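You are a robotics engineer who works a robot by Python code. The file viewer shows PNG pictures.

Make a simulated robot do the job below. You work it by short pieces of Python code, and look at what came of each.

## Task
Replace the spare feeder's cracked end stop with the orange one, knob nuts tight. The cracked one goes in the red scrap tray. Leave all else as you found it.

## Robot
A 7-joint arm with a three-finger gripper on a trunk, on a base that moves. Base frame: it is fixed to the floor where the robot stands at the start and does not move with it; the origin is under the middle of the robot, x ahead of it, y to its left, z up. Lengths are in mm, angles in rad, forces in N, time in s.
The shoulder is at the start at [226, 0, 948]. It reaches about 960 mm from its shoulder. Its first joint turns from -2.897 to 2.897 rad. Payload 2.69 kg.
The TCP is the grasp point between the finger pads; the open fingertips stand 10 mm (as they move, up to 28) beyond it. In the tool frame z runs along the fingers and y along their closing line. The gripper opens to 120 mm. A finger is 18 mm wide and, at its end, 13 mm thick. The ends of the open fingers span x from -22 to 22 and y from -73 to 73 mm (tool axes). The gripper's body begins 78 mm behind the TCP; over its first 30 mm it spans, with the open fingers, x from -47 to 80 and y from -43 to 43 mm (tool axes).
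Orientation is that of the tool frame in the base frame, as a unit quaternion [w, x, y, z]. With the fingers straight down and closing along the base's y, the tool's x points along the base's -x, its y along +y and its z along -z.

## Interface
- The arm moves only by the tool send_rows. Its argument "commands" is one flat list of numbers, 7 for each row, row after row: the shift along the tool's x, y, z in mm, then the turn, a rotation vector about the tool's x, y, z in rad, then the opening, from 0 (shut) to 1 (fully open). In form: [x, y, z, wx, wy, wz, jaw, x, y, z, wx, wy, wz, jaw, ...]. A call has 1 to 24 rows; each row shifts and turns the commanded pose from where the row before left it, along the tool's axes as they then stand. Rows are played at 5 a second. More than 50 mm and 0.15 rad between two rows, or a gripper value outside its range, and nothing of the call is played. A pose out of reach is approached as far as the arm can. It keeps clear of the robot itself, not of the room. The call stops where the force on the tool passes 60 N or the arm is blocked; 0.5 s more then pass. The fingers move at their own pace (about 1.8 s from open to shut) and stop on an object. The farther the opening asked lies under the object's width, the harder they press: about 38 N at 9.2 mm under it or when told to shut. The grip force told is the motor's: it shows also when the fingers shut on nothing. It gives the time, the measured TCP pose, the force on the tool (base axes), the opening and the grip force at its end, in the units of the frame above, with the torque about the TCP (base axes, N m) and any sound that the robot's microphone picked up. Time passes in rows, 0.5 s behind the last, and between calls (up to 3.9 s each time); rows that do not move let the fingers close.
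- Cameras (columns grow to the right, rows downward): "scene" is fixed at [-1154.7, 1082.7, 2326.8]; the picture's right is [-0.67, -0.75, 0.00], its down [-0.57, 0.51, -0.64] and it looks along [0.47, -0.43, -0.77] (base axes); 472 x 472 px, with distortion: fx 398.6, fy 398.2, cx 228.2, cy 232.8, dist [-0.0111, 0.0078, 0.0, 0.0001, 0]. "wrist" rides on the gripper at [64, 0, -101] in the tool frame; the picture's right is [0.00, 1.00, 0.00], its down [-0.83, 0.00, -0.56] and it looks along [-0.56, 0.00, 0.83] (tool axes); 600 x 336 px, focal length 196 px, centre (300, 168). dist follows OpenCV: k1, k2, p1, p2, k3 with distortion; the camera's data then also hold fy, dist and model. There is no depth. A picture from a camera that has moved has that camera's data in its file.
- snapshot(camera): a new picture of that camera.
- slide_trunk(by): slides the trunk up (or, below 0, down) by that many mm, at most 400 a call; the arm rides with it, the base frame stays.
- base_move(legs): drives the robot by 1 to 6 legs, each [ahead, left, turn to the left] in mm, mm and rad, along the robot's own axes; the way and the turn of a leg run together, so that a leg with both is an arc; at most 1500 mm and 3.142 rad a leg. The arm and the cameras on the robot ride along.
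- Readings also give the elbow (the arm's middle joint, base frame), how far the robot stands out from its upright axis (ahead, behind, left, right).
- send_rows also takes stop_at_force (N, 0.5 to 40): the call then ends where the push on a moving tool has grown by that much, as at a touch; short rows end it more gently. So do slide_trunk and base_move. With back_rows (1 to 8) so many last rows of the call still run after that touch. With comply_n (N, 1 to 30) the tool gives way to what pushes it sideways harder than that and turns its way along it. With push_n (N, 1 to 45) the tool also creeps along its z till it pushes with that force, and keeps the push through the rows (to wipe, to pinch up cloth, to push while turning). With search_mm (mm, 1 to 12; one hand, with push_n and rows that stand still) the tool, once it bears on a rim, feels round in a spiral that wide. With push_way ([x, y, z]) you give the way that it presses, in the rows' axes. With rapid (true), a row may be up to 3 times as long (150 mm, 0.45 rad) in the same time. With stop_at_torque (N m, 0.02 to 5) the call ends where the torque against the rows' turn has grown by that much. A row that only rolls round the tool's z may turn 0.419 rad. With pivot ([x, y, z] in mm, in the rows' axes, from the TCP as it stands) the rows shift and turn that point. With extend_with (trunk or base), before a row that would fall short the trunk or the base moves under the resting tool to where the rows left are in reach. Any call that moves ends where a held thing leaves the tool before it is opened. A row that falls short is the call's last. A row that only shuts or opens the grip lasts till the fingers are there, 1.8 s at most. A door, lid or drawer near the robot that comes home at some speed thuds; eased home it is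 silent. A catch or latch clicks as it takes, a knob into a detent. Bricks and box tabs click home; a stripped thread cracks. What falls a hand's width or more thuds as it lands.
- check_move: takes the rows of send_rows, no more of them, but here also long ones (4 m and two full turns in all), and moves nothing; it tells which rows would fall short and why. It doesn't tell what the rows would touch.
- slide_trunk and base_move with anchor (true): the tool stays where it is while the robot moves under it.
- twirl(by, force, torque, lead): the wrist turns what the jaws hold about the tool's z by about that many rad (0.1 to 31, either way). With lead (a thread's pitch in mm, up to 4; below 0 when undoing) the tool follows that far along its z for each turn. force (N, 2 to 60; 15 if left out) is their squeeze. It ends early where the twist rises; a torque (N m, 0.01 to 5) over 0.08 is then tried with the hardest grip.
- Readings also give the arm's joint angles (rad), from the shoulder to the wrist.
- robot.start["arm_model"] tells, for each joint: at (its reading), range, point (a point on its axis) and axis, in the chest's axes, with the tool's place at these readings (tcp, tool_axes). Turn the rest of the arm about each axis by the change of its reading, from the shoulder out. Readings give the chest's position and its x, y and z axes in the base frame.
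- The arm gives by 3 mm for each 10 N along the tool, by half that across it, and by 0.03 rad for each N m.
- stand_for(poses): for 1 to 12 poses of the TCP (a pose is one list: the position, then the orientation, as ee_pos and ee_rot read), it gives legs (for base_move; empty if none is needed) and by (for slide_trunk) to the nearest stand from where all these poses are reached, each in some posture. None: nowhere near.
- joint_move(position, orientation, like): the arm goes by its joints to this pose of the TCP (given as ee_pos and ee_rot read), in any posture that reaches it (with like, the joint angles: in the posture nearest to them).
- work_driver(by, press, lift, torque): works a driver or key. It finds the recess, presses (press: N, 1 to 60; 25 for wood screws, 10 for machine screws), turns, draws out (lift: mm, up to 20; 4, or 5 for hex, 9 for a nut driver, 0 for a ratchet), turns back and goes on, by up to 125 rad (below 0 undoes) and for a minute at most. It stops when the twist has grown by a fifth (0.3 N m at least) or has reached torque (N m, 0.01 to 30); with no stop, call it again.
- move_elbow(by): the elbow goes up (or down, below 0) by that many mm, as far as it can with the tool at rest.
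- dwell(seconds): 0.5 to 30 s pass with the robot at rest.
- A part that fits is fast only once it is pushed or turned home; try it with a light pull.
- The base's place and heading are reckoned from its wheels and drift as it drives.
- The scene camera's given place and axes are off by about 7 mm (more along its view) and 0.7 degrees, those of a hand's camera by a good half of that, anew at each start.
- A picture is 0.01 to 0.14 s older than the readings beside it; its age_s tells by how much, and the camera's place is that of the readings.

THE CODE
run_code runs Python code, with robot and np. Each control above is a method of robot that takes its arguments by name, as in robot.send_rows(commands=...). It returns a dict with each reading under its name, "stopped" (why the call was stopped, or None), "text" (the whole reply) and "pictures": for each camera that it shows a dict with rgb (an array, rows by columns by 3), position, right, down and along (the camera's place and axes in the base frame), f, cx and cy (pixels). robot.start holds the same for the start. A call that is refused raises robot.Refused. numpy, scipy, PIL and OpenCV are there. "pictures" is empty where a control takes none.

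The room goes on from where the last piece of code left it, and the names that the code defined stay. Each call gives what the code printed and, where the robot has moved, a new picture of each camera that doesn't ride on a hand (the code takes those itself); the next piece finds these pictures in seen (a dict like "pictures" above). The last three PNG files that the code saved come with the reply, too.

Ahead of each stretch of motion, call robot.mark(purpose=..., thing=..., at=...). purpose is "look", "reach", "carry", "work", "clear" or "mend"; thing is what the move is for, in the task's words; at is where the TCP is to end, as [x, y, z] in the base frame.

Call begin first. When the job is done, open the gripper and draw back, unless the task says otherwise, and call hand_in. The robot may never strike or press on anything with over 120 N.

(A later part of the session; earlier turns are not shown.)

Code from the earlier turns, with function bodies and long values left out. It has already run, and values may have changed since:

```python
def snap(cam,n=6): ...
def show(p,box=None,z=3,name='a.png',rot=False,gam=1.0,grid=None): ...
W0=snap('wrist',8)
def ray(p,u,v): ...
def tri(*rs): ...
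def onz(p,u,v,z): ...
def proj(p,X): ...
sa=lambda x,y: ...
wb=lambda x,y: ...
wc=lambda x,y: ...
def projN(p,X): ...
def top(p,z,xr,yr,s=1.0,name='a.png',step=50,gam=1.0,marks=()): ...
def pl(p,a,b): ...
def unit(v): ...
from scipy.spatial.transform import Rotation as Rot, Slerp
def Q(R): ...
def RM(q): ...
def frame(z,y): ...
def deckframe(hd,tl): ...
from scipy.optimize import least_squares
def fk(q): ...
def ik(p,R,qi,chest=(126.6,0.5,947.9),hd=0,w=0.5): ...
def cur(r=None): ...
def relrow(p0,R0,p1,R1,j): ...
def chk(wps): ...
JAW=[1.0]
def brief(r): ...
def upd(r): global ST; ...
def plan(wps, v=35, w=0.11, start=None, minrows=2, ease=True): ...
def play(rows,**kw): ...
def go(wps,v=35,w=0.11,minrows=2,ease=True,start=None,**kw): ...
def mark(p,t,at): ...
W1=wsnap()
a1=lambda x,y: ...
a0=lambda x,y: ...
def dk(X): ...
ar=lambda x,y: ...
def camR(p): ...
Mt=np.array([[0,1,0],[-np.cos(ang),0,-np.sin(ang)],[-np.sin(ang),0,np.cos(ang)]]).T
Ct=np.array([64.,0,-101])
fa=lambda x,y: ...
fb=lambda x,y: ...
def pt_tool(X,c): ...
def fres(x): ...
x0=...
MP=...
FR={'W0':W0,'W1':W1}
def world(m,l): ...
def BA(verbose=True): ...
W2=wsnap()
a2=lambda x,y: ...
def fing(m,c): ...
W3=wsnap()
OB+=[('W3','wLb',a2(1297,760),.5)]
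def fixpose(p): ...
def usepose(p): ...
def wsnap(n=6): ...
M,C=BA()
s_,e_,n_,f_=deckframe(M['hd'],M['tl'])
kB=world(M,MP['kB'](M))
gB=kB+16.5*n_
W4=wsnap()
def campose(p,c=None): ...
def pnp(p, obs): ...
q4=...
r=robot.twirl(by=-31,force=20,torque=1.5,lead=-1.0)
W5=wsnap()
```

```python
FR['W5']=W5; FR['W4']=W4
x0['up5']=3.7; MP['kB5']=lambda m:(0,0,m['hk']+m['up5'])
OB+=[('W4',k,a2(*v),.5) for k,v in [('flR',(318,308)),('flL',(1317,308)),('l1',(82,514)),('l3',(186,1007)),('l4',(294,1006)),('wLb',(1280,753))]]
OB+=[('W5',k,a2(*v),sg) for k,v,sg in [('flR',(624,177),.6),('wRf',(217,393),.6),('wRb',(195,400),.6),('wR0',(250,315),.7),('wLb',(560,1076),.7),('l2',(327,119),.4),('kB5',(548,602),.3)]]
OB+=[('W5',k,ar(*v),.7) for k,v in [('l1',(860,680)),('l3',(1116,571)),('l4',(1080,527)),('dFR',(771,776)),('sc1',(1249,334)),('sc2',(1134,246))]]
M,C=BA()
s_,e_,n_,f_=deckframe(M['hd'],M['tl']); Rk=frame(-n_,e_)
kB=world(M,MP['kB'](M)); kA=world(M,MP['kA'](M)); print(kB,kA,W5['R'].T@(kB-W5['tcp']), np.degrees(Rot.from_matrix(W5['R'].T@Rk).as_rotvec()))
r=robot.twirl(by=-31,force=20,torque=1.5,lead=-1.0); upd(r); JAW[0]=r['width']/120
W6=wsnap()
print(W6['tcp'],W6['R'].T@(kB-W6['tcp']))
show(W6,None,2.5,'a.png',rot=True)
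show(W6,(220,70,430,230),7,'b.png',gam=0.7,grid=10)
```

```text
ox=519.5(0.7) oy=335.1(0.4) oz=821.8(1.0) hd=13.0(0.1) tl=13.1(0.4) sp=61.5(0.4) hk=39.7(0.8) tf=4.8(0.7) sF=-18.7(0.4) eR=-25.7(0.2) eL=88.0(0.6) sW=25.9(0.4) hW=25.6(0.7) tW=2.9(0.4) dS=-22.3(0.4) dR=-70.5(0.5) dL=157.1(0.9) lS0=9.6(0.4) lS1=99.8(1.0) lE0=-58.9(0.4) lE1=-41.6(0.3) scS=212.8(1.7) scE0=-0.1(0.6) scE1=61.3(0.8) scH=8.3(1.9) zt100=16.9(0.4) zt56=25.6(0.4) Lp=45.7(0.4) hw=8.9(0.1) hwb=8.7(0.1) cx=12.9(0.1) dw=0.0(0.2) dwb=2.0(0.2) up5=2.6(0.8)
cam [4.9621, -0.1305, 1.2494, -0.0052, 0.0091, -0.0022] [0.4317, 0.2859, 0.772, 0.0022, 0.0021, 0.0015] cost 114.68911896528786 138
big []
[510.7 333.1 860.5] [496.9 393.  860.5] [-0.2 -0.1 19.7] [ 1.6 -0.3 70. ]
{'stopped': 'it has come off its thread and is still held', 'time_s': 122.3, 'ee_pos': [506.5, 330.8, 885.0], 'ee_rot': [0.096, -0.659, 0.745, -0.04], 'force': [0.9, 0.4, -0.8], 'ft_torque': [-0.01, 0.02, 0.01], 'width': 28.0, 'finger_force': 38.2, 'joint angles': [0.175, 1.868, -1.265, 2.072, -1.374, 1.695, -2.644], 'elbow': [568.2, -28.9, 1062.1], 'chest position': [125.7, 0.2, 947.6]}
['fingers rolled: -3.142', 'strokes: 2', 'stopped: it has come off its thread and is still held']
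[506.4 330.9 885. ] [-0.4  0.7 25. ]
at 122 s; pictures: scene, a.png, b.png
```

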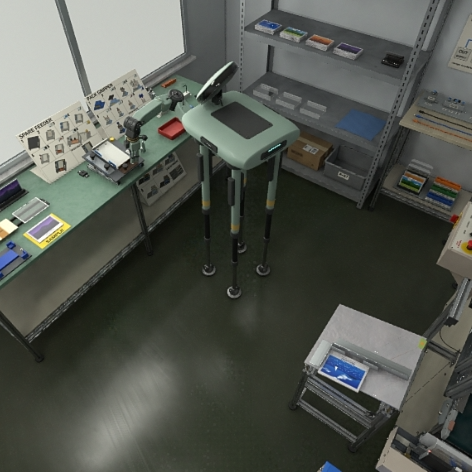

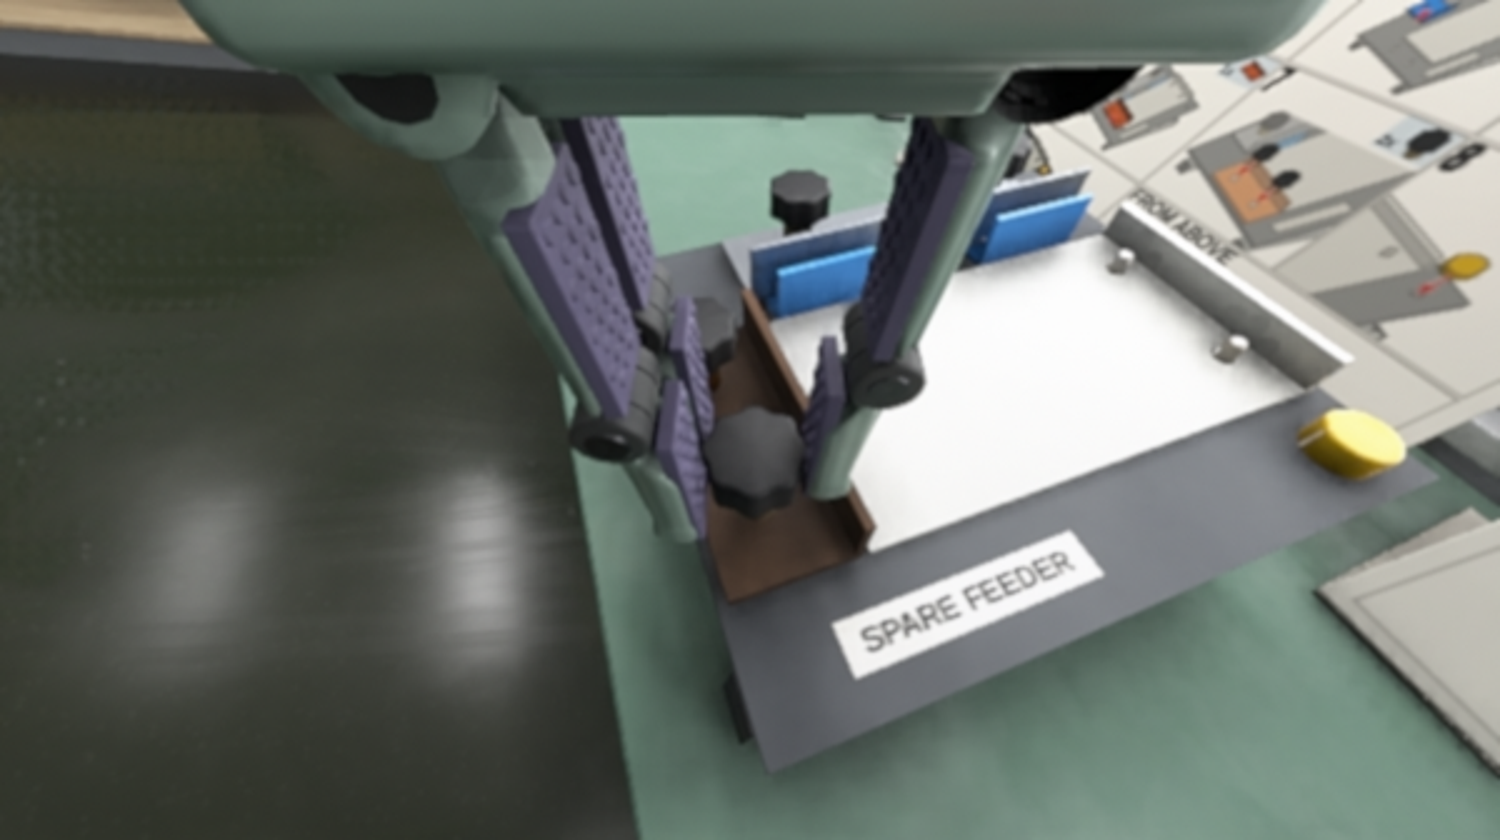

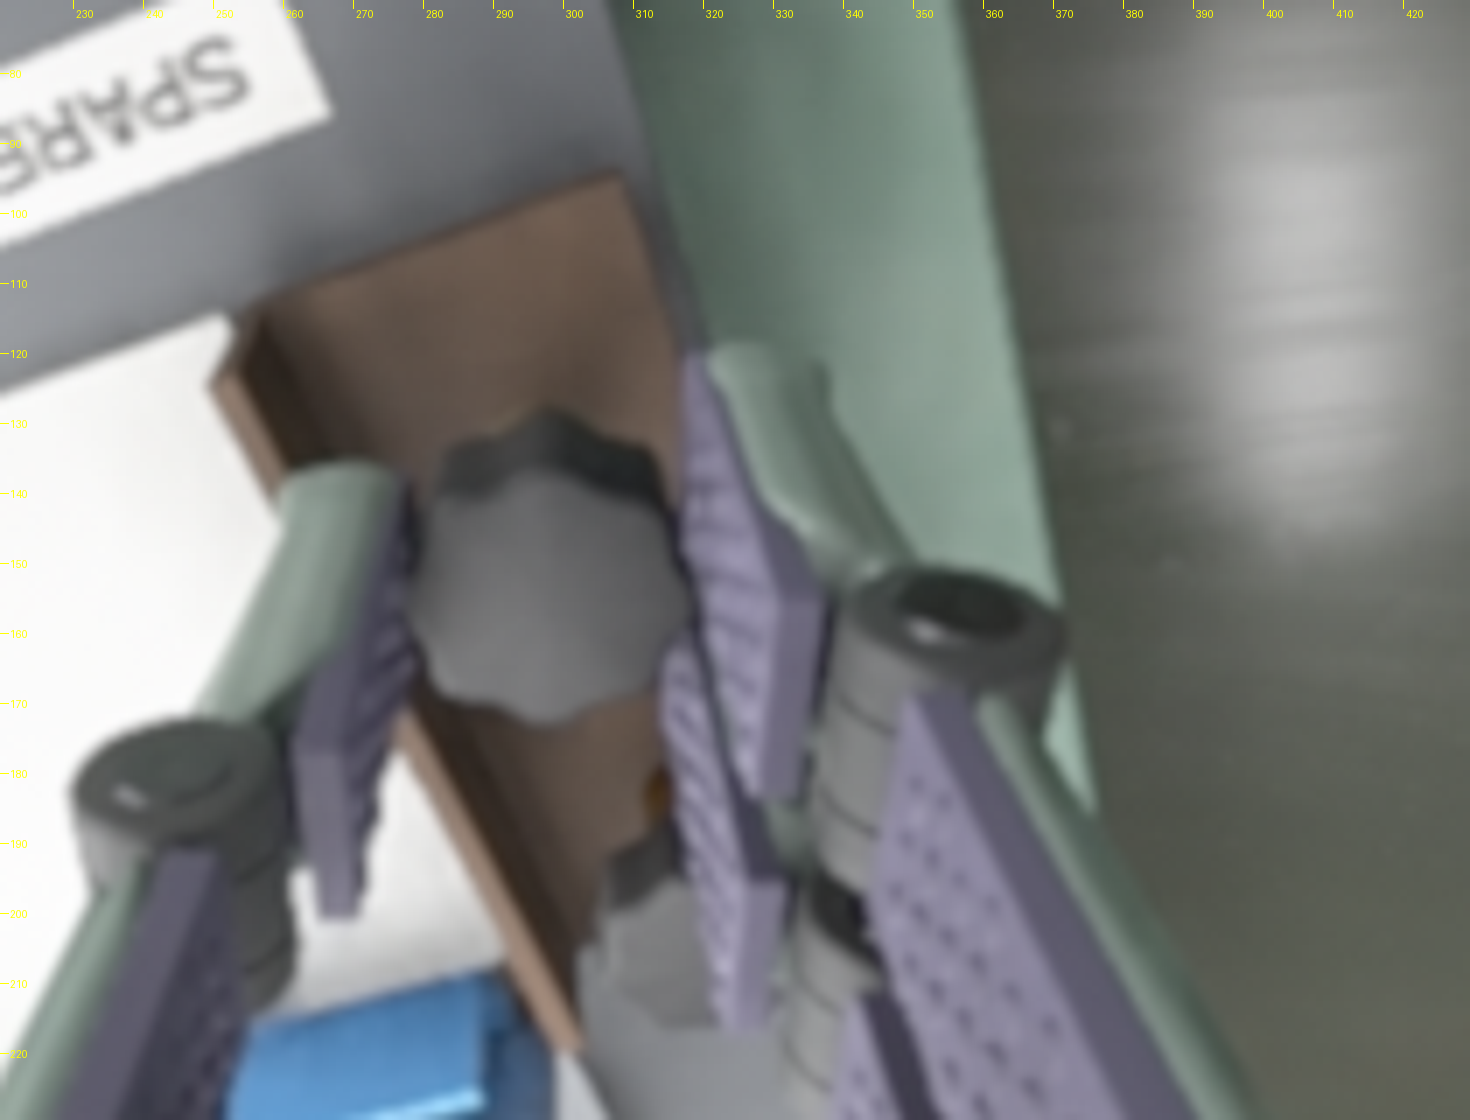

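```python
c0,c1,c2,c5=[campose(p) for p in (W0,W1,W2,W5)]
print('part corner',tri(ray(c0,*wc(165,812)),ray(c2,*ar(1030,476)),ray(c1,*ar(972,513))))
print('poster BL',tri(ray(c0,*wb(897,415)),ray(c5,*ar(1325,591))))
print('poster BR',tri(ray(c1,*ar(1280,321)),ray(c2,*ar(1360,268))))
print('foot',tri(ray(c0,*wc(642,410)),ray(c1,*ar(1256,342)),ray(c2,*ar(1333,290))))
print('feeder foot',tri(ray(c1,*a1(222,83)),ray(c2,*a2(148,107)),ray(campose(W3),*a2(90,115)),ray(c5,*ar(740,744))))
print('tray corner',tri(ray(c1,*ar(1243,410)),ray(c2,*ar(1350,355)),ray(c0,*wc(575,570))))
top(c2,770,(430,900),(-200,450),2,'a.png',50)
```

```text
part corner (array([603.5, 209.7, 792. ]), [1.7, 1.4, 1.0])
poster BL (array([819.4, 304.6, 782.7]), [1.7, 1.7])
poster BR (array([ 923.6, -113.5,  781.7]), [0.8, 0.8])
foot (array([872.6, -67. , 783.4]), [1.4, 1.4, 1.2])
feeder foot (array([513.3, 272. , 782. ]), [0.7, 0.3, 0.6, 0.3])
tray corner (array([716.8,  27.7, 815.2]), [0.6, 1.1, 0.7])
at 122 s; pictures: a.png
```

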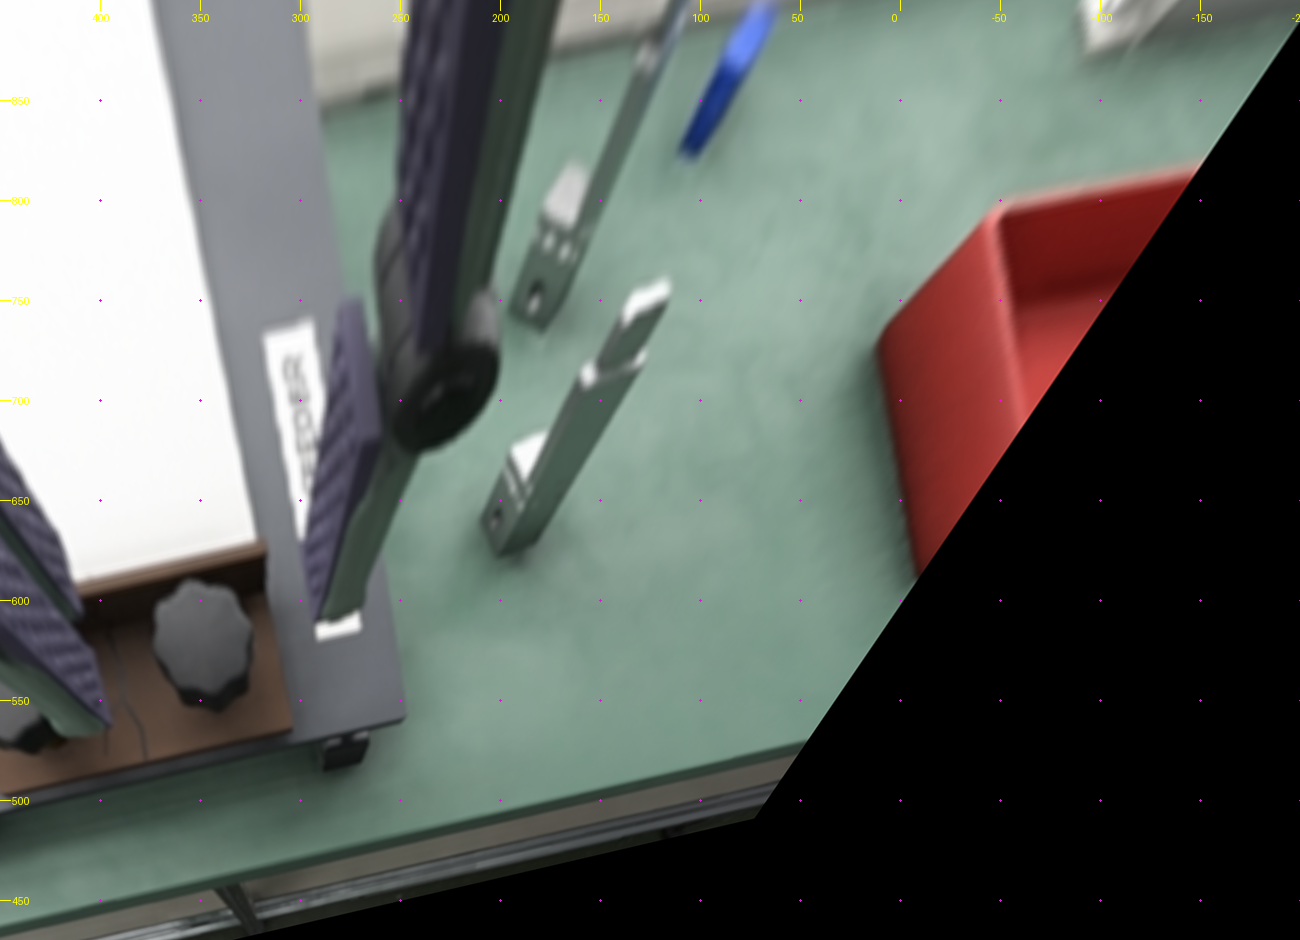

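```python
JAW[0]=0.15
ZB=782.
Rv=frame([0,0,-1],e_)
spotB=np.array([570,95,ZB+51.]); spotA=np.array([552,170,ZB+51.])
p,R=W6['tcp'],W6['R']
mark('carry','right knob nut',spotB)
rows=plan([(p+28*n_,R,None)],v=12,start=(p,R),ease=False)
rows+=plan([(np.array([520,260,925.]),Rot.from_matrix(R).as_matrix()@Rot.from_rotvec(0.3*Rot.from_matrix(R.T@Rv).as_rotvec()).as_matrix(),None),(spotB+[-4,12,55],Rv,None),(spotB+[0,0,30],Rv,None),(spotB+[0,0,7],Rv,None)],v=32,w=0.135,start=(p+28*n_,R))
print(len(rows), robot.check_move(commands=sum(rows,[]))['text'])
play(rows)
W7=wsnap()
print(W7['tcp'])
show(W7,None,2.5,'a.png',rot=True)
```

```text
16 every row is in reach
{'stopped': None, 'time_s': 126.0, 'ee_pos': [569.3, 95.5, 839.7], 'ee_rot': [-0.001, -0.112, 0.994, 0.0], 'force': [-0.9, 0.6, -0.9], 'ft_torque': [0.0, -0.04, -0.01], 'width': 28.0, 'finger_force': 37.6, 'joint angles': [0.873, 1.731, -1.262, 2.231, -1.251, 1.71, -1.96], 'elbow': [481.0, -249.3, 1015.8], 'chest position': [125.7, 0.2, 947.6]}
["joints allow a turn about the tool's z of: [5.061, -1.047]"]
[569.6  95.2 840.1]
at 126 s; pictures: scene, a.png
```

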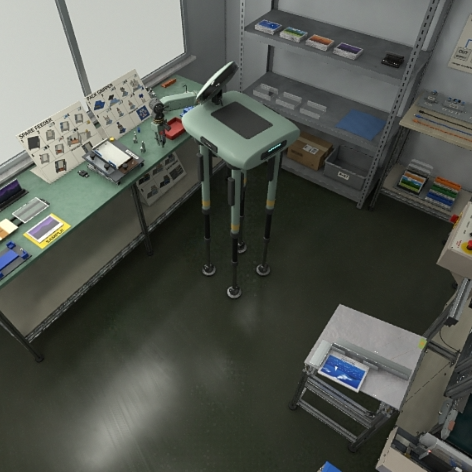

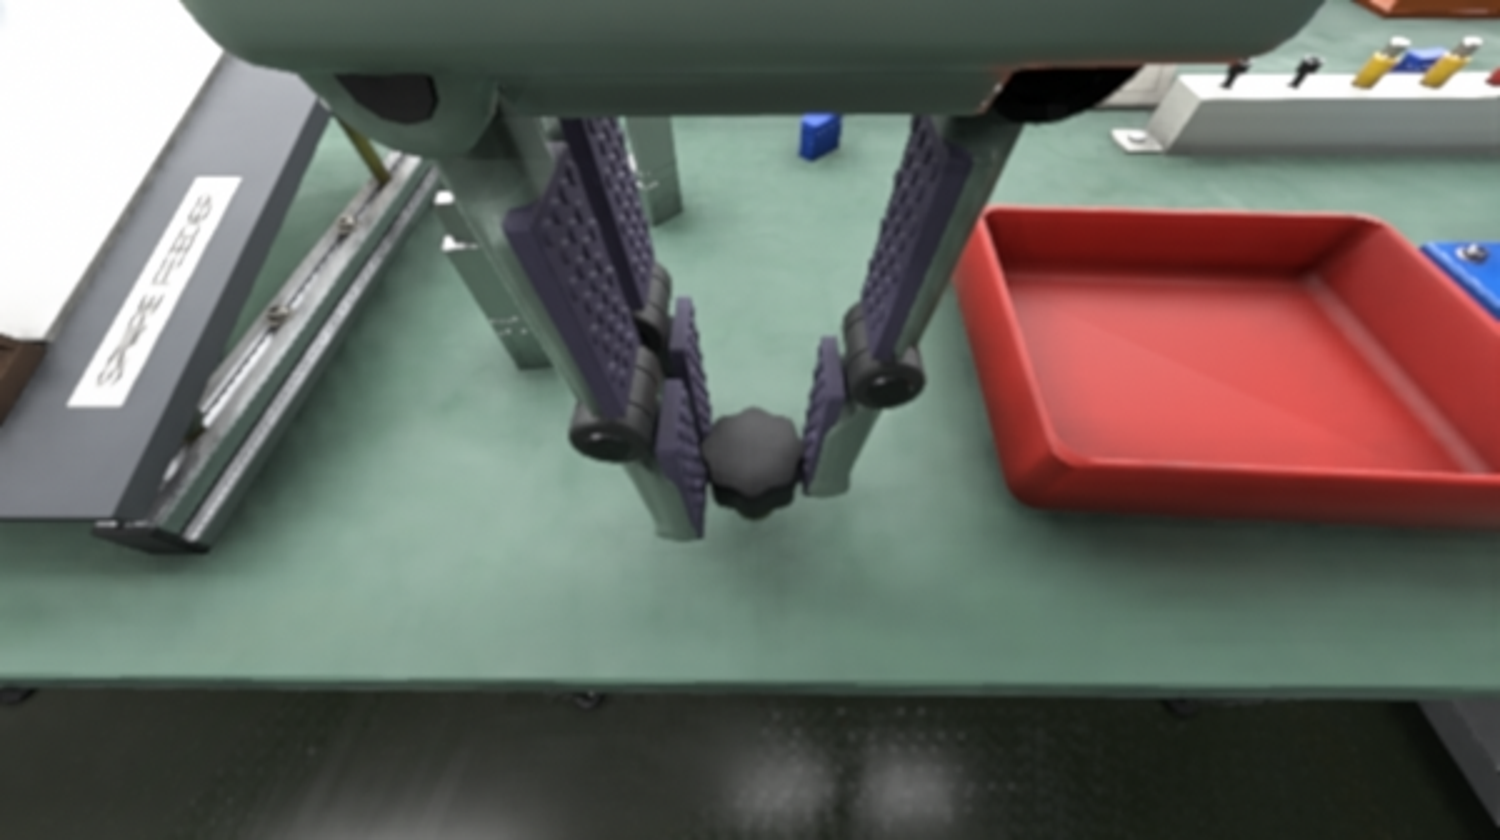

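```python
r=play([[0,0,1.2,0,0,0,0.15]]*13,stop_at_force=2.5)
W8=wsnap(3); print(W8['tcp'])
show(W8,(220,70,430,230),5,'b.png',gam=0.7,grid=10)
```

```text
{'stopped': "stopped in row 12: the force on the tool changed by as much as was asked; the commanded pose now lies on the row's line, as far along as the tool got", 'time_s': 128.8, 'ee_pos': [569.3, 95.8, 829.7], 'ee_rot': [-0.001, -0.112, 0.994, 0.001], 'force': [0.9, 0.8, 0.3], 'ft_torque': [0.0, 0.02, -0.04], 'width': 28.0, 'finger_force': 37.9, 'joint angles': [0.876, 1.717, -1.285, 2.244, -1.274, 1.696, -1.957], 'elbow': [477.3, -249.5, 1008.4], 'chest position': [125.7, 0.2, 947.6]}
["joints allow a turn about the tool's z of: [5.061, -1.047]", "stopped in row 12: the force on the tool changed by as much as was asked; the commanded pose now lies on the row's line, as far along as the tool got"]
[568.   95.7 829.1]
at 129 s; pictures: scene, b.png
```

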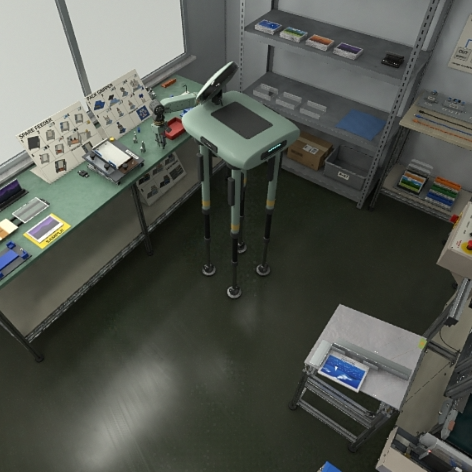

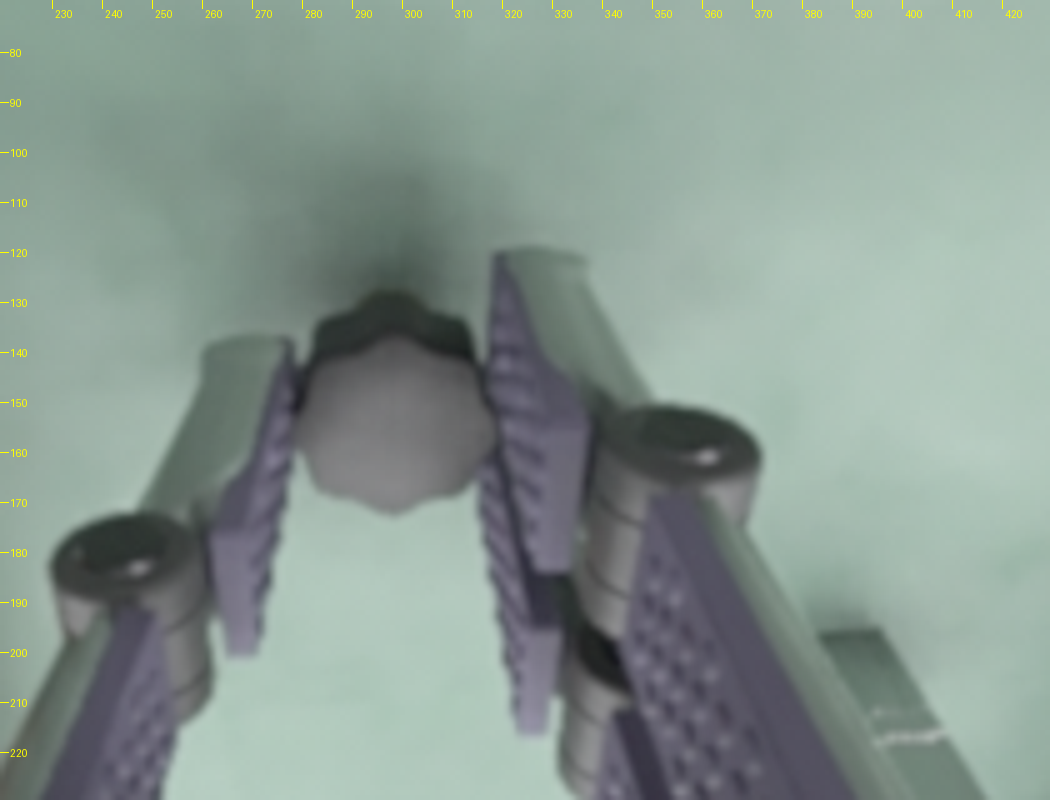

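```python
spotB=W8['tcp'].copy(); ZT=829.4
mark('clear','right knob nut',spotB+[0,0,45])
play([[0,0,0,0,0,0,42/120]])
W9=wsnap(3); show(W9,(220,70,430,230),5,'c.png',gam=0.7,grid=10)
gA=kA+16.5*n_
mark('reach','left knob nut',gA)
p,R=W9['tcp'],W9['R']
rows=plan([(p+[0,0,30],R,None),(p+[-10,40,85],R,None),(kA+62*n_-25*e_,Rk,None),(kA+50*n_,Rk,None),(kA+36*n_,Rk,None)],v=34,start=(p,R))
play(rows)
WA=wsnap(); print(WA['tcp'],WA['R'].T@(kA-WA['tcp']))
show(WA,None,2.5,'a.png',rot=True)
show(WA,(170,70,380,230),7,'b.png',gam=0.7,grid=10)
```

```text
{'stopped': None, 'time_s': 129.3, 'ee_pos': [569.2, 95.8, 829.7], 'ee_rot': [-0.001, -0.112, 0.994, 0.0], 'force': [0.2, -0.5, -0.3], 'ft_torque': [0.0, -0.01, 0.04], 'width': 41.7, 'finger_force': 0.0, 'joint angles': [0.876, 1.717, -1.286, 2.244, -1.274, 1.696, -1.957], 'elbow': [477.3, -249.5, 1008.4], 'chest position': [125.7, 0.2, 947.6]}
['mean force: [0.3, 0.0, -0.05]', "joints allow a turn about the tool's z of: [5.061, -1.047]"]
{'stopped': None, 'time_s': 132.4, 'ee_pos': [491.6, 390.6, 896.2], 'ee_rot': [0.115, -0.11, 0.987, 0.011], 'force': [1.0, -0.5, 0.4], 'ft_torque': [-0.01, 0.02, -0.01], 'width': 41.7, 'finger_force': 0.1, 'joint angles': [-0.009, 1.974, -1.367, 1.923, -1.349, 1.655, -1.395], 'elbow': [554.5, 35.8, 1095.5], 'chest position': [126.4, 0.4, 946.9]}
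["joints allow a turn about the tool's z of: [4.363, -1.571]"]
[490.2 391.5 895.8] [ 1.3  0.  35.9]
at 132 s; pictures: scene, c.png, a.png, b.png
```

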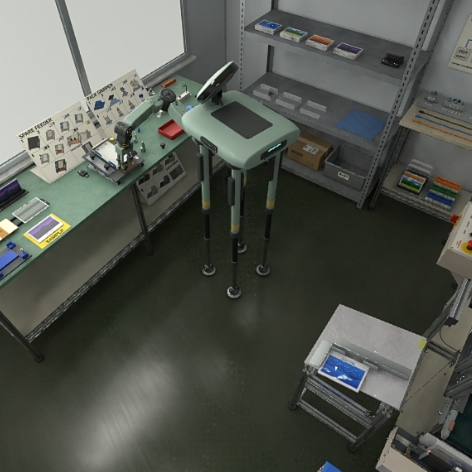

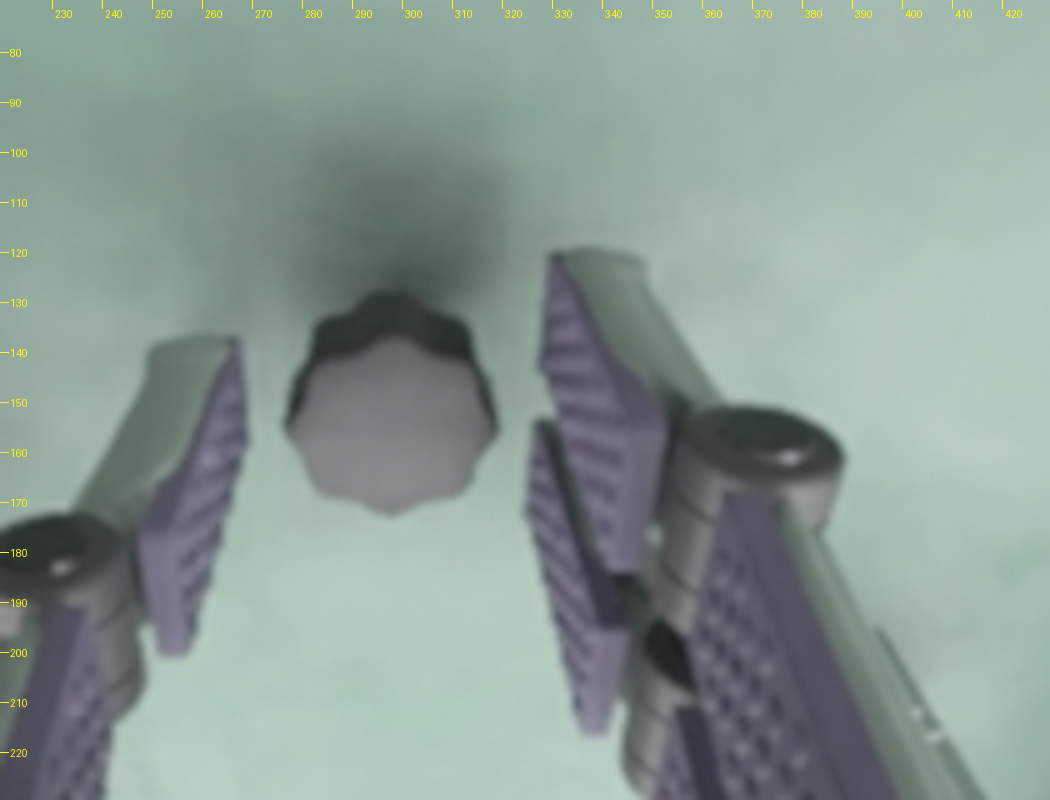

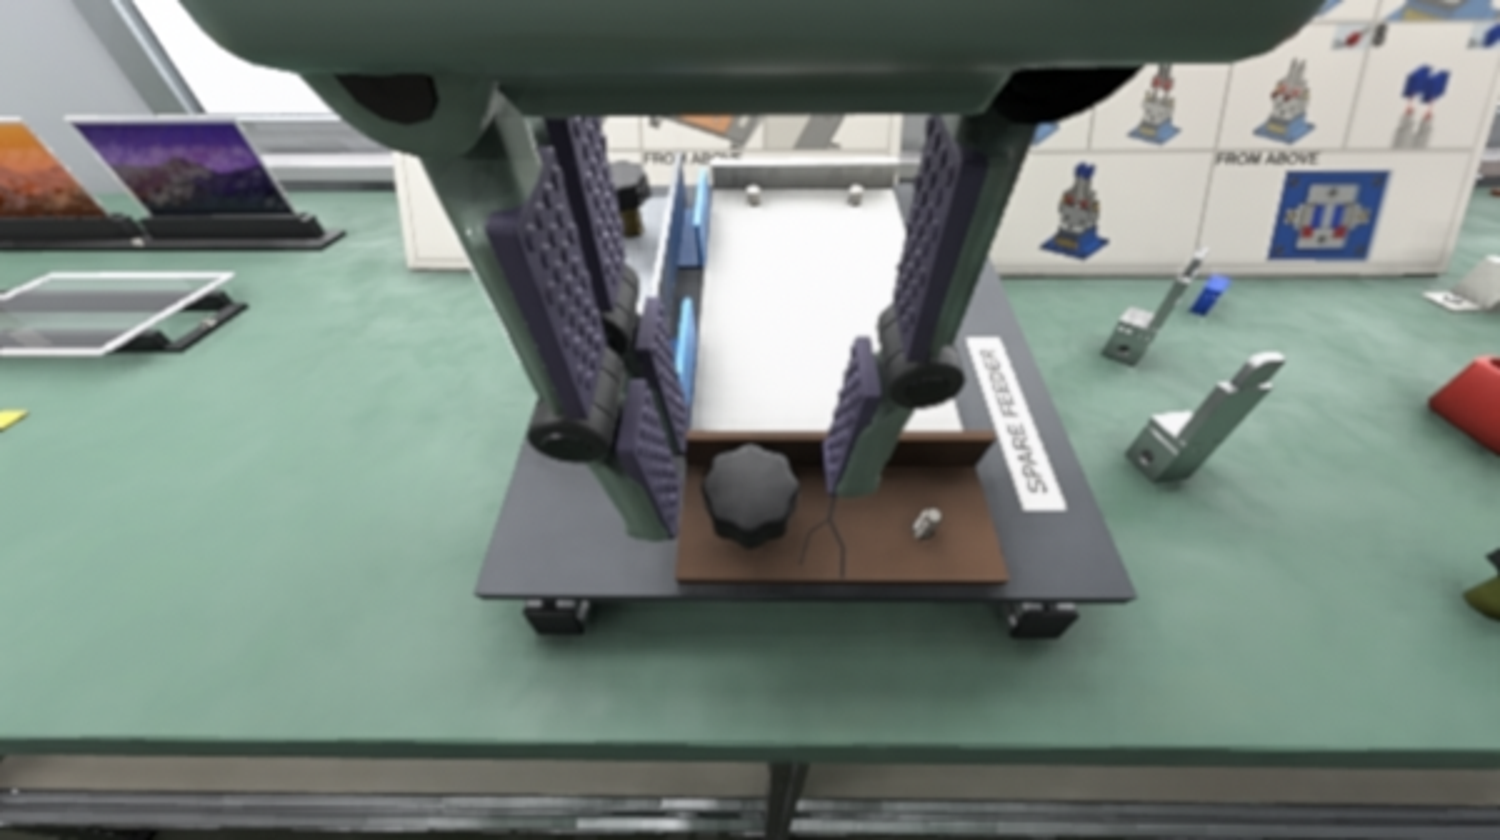

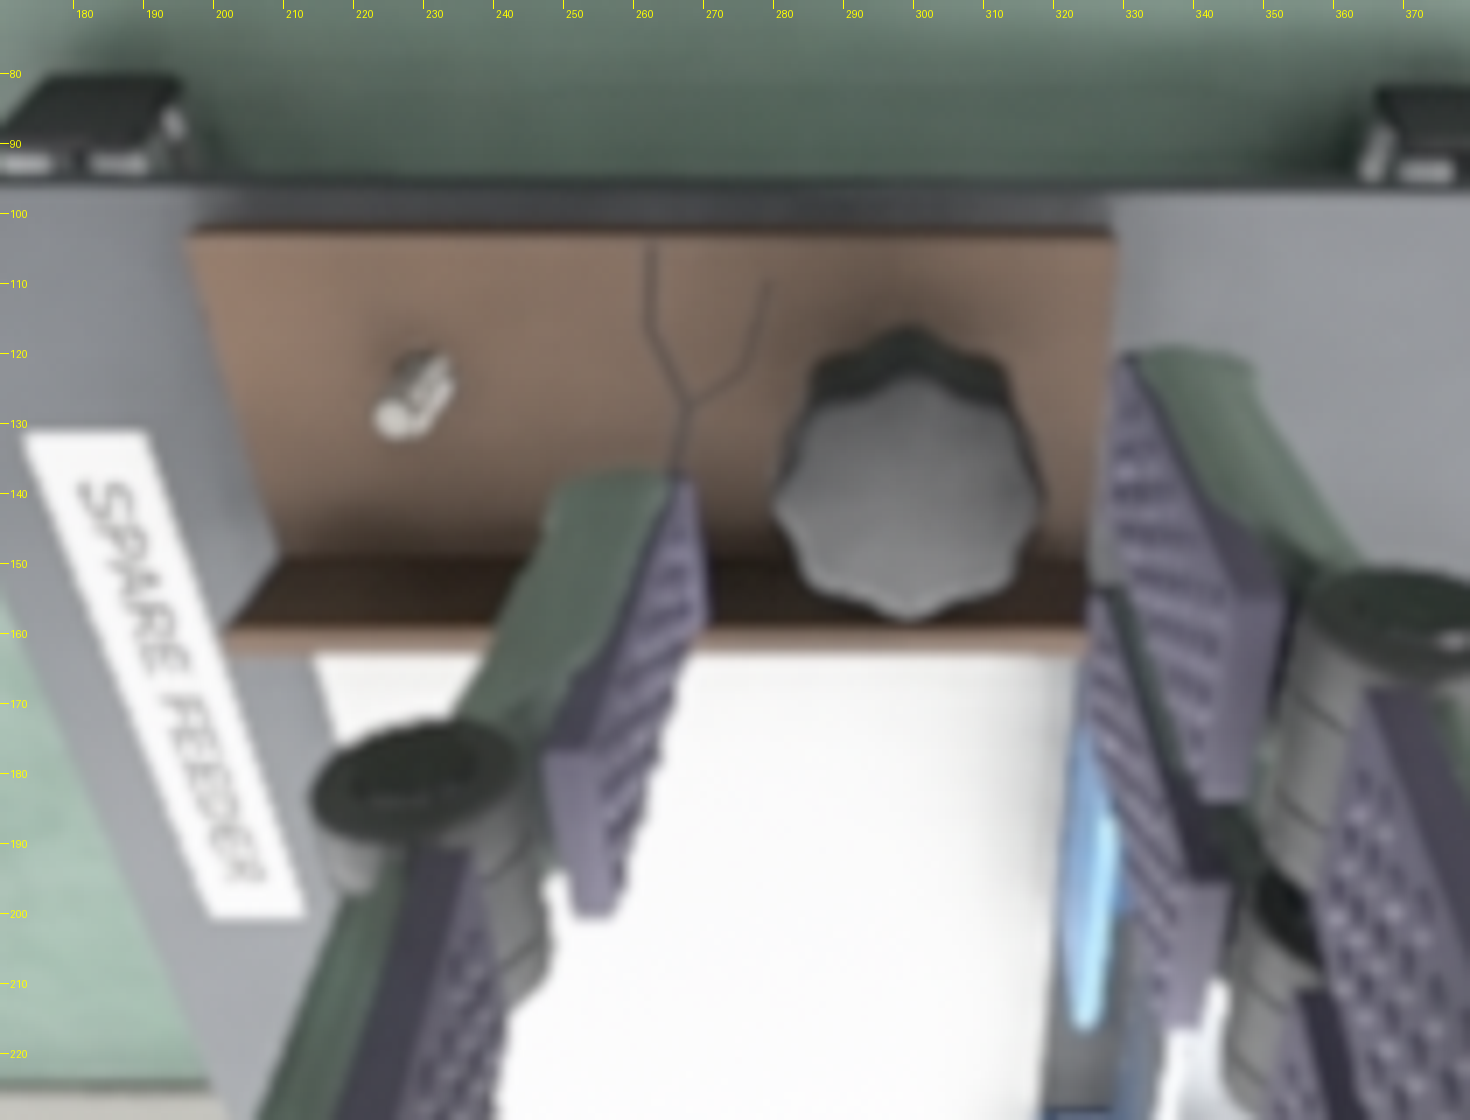

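```python
FR['WA']=WA
aA=lambda x,y:(170+x/7,70+y/7)
x0['hs']=15; MP['sB']=lambda m:(0,0,m['hs']); MP['sA']=lambda m:(0,m['sp'],m['hs'])
OB+=[('WA',k,aA(*v),sg) for k,v,sg in [('kA',(910,503),.3),('flR',(186,238),.5),('flL',(1117,240),.5),('wRf',(224,630),.5),('wR0',(281,556),.5),('l1',(20,433),.4),('l2',(146,432),.4),('l3',(211,919),.4),('l4',(307,918),.4),('sB',(397,417),.6)]]
OB+=[('WA',k,ar(*v),.7) for k,v in [('dFR',(1136,597)),('dFL',(475,594)),('sc1',(855,194)),('sc2',(753,194))]]
M,C=BA()
s_,e_,n_,f_=deckframe(M['hd'],M['tl']); Rk=frame(-n_,e_)
kB=world(M,MP['kB'](M)); kA=world(M,MP['kA'](M)); print(kB,kA,WA['R'].T@(kA-WA['tcp']), np.degrees(Rot.from_matrix(WA['R'].T@Rk).as_rotvec()))
def loc(X): X=np.array(X)-world(M,(0,0,0)); return np.array([X@s_,X@e_,X@n_])
X,er=tri(ray(campose(W5),*ar(752,240)),ray(campose(W3),*a2(1425,835)),ray(campose(W0),*a0(925,460)),ray(campose(W2),*a2(1325,708))); print('guide top front',loc(X),er)
X,er=tri(ray(campose(W5),*ar(779,261)),ray(campose(W3),*a2(1280,858)),ray(campose(W0),*a0(855,497))); print('blue top front',loc(X),er)
```

```text
ox=519.3(0.6) oy=335.2(0.3) oz=821.9(0.9) hd=13.0(0.1) tl=12.8(0.3) sp=62.0(0.3) hk=39.4(0.7) tf=4.9(0.5) sF=-18.6(0.3) eR=-25.7(0.2) eL=87.9(0.5) sW=25.9(0.4) hW=25.4(0.5) tW=3.0(0.3) dS=-22.2(0.4) dR=-70.4(0.4) dL=157.5(0.8) lS0=9.7(0.4) lS1=100.3(0.8) lE0=-58.8(0.3) lE1=-41.6(0.3) scS=214.6(1.5) scE0=0.1(0.5) scE1=61.9(0.7) scH=7.7(1.4) zt100=16.9(0.4) zt56=25.6(0.4) Lp=45.7(0.4) hw=8.9(0.1) hwb=8.7(0.1) cx=12.9(0.1) dw=-0.0(0.2) dwb=1.9(0.2) up5=2.8(0.7) hs=17.4(1.2)
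cam [4.9049, -0.3191, 1.3683, -0.0052, 0.0106, -0.0018] [0.4213, 0.2702, 0.7625, 0.0022, 0.002, 0.0015] cost 137.71021790362028 166
big []
[510.8 333.2 860.3] [496.8 393.6 860.3] [ 1.2  0.6 36.1] [-0.1  0.3  0. ]
guide top front [ 35.7 103.7  31.3] [0.7, 0.5, 0.5, 0.5]
blue top front [42.4 89.7 28.5] [0.9, 0.5, 0.5]
at 132 s; pictures: none, as the robot has not moved
```

```python
gA=kA+16.3*n_
mark('reach','left knob nut',gA)
go([(gA,Rk,38)],v=9,start=(WA['tcp'],WA['R']),stop_at_force=8)
WB=wsnap(); print(WB['tcp'],WB['R'].T@(kA-WB['tcp']),(pt_tool(WB['R'].T@(kA-WB['tcp']),C)-[170,70])*7)
show(WB,(170,70,380,230),7,'b.png',gam=0.7,grid=10)
```

```text
{'stopped': None, 'time_s': 133.8, 'ee_pos': [494.6, 392.9, 877.5], 'ee_rot': [0.115, -0.111, 0.987, 0.012], 'force': [-0.4, -0.1, -1.2], 'ft_torque': [0.0, 0.0, 0.04], 'width': 38.9, 'finger_force': 0.2, 'joint angles': [-0.01, 1.951, -1.401, 1.939, -1.382, 1.627, -1.388], 'elbow': [561.1, 40.3, 1087.4], 'chest position': [126.4, 0.4, 946.9]}
["joints allow a turn about the tool's z of: [4.363, -1.571]"]
[493.4 392.7 875.4] [ 0.   0.2 15.5] [900.5 608.1]
at 134 s; pictures: scene, b.png
```

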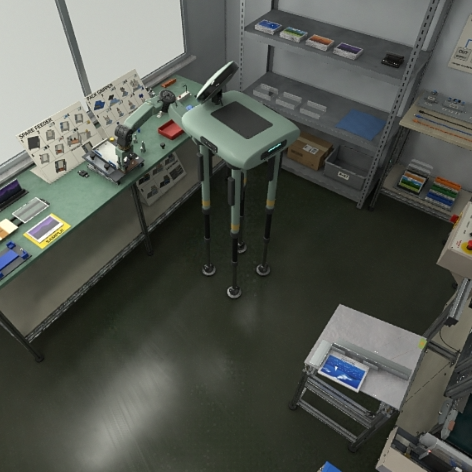

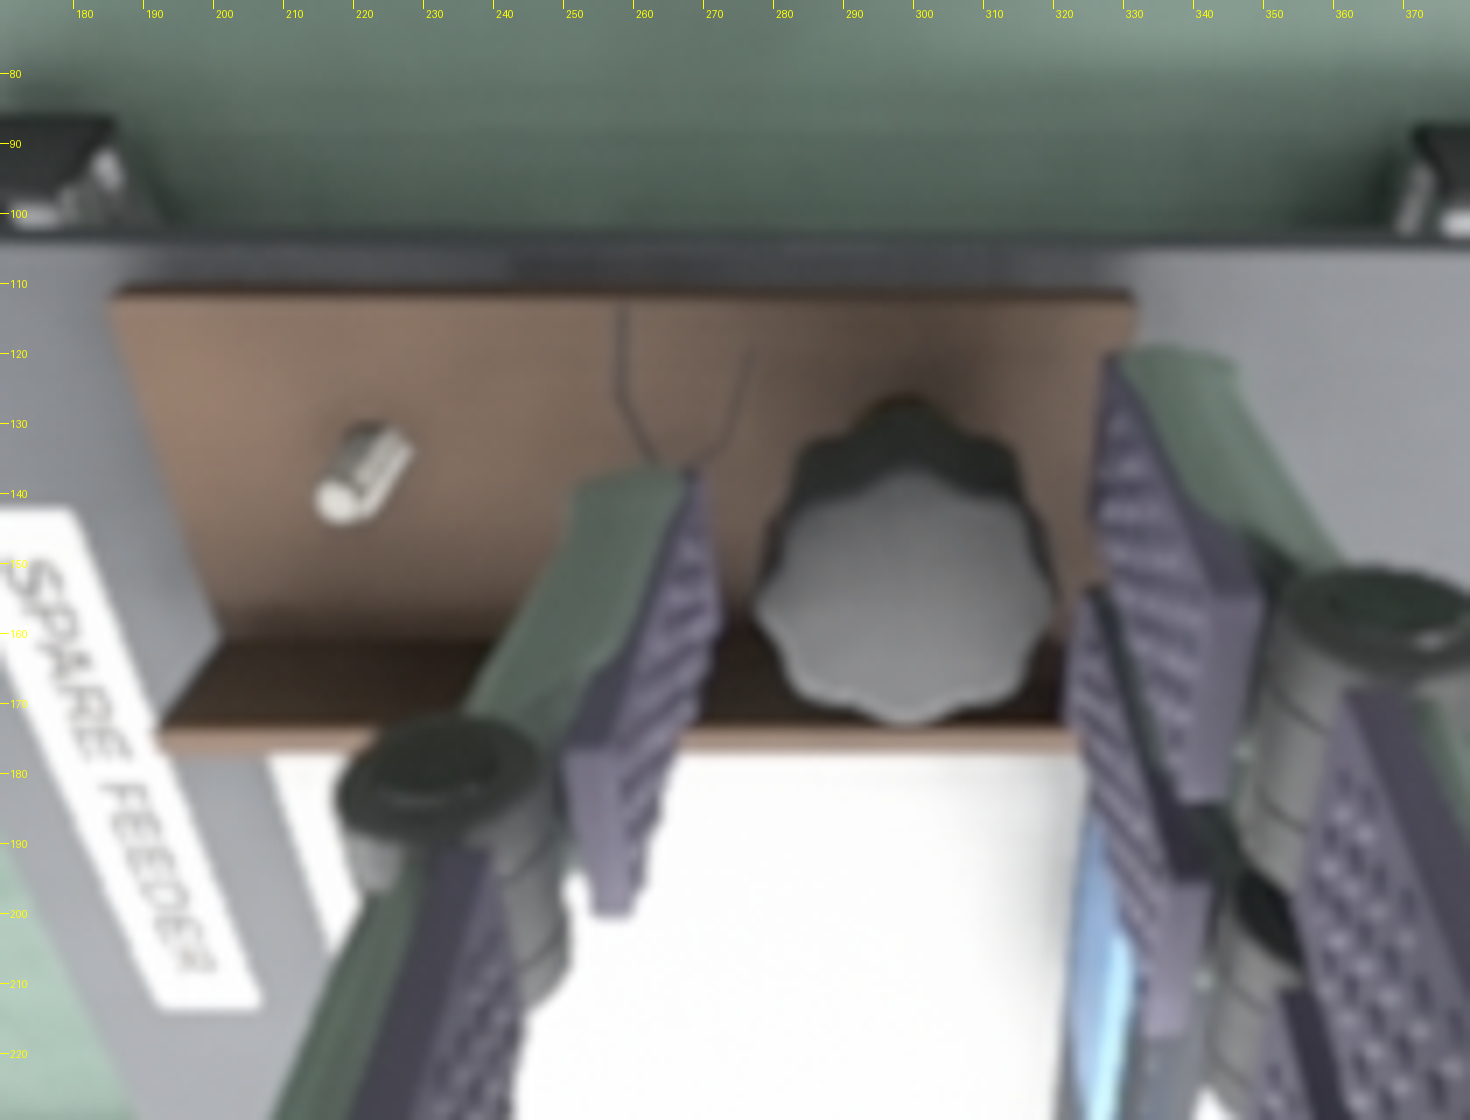

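```python
mark('work','left knob nut',gA+8*n_)
tot=0
for i in range(3):
    r=robot.twirl(by=-31,force=20,torque=1.5,lead=-1.0); upd(r)
    w=wsnap(2); print(w['tcp'],w['R'].T@(kA-w['tcp']))
    if r['stopped']: break
    if i==0: show(w,(220,70,430,230),5,'c.png',gam=0.7,grid=10)
    if i==1: break
WC=wsnap()
show(WC,None,2.5,'a.png',rot=True)
show(WC,(220,70,430,230),7,'b.png',gam=0.7,grid=10)
```

```text
{'stopped': None, 'time_s': 202.8, 'ee_pos': [493.8, 392.1, 878.3], 'ee_rot': [0.095, -0.66, 0.744, -0.046], 'force': [0.3, -0.4, 0.1], 'ft_torque': [-0.02, -0.02, -0.01], 'width': 42.2, 'finger_force': 0.1, 'joint angles': [-0.012, 1.894, -1.36, 1.936, -1.403, 1.674, -2.616], 'elbow': [565.9, 39.6, 1068.7], 'chest position': [126.4, 0.4, 946.9]}
['mean force: [-0.13, -0.02, 0.23]', 'fingers rolled: -16.93', 'strokes: 6']
[493.9 391.9 877.8] [-0.6  0.7 17.9]
{'stopped': 'it has come off its thread and is still held', 'time_s': 256.8, 'ee_pos': [492.8, 391.7, 884.2], 'ee_rot': [0.088, -0.663, 0.743, -0.041], 'force': [0.6, -0.3, -0.8], 'ft_torque': [-0.03, 0.0, 0.0], 'width': 28.4, 'finger_force': 37.9, 'joint angles': [-0.012, 1.894, -1.346, 1.92, -1.384, 1.684, -2.628], 'elbow': [565.2, 40.3, 1065.4], 'chest position': [126.4, 0.4, 946.9]}
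['fingers rolled: -12.566', 'strokes: 5', 'stopped: it has come off its thread and is still held']
[493.3 391.9 883.8] [-0.3  0.9 23.9]
at 257 s; pictures: scene, c.png, a.png, b.png
```

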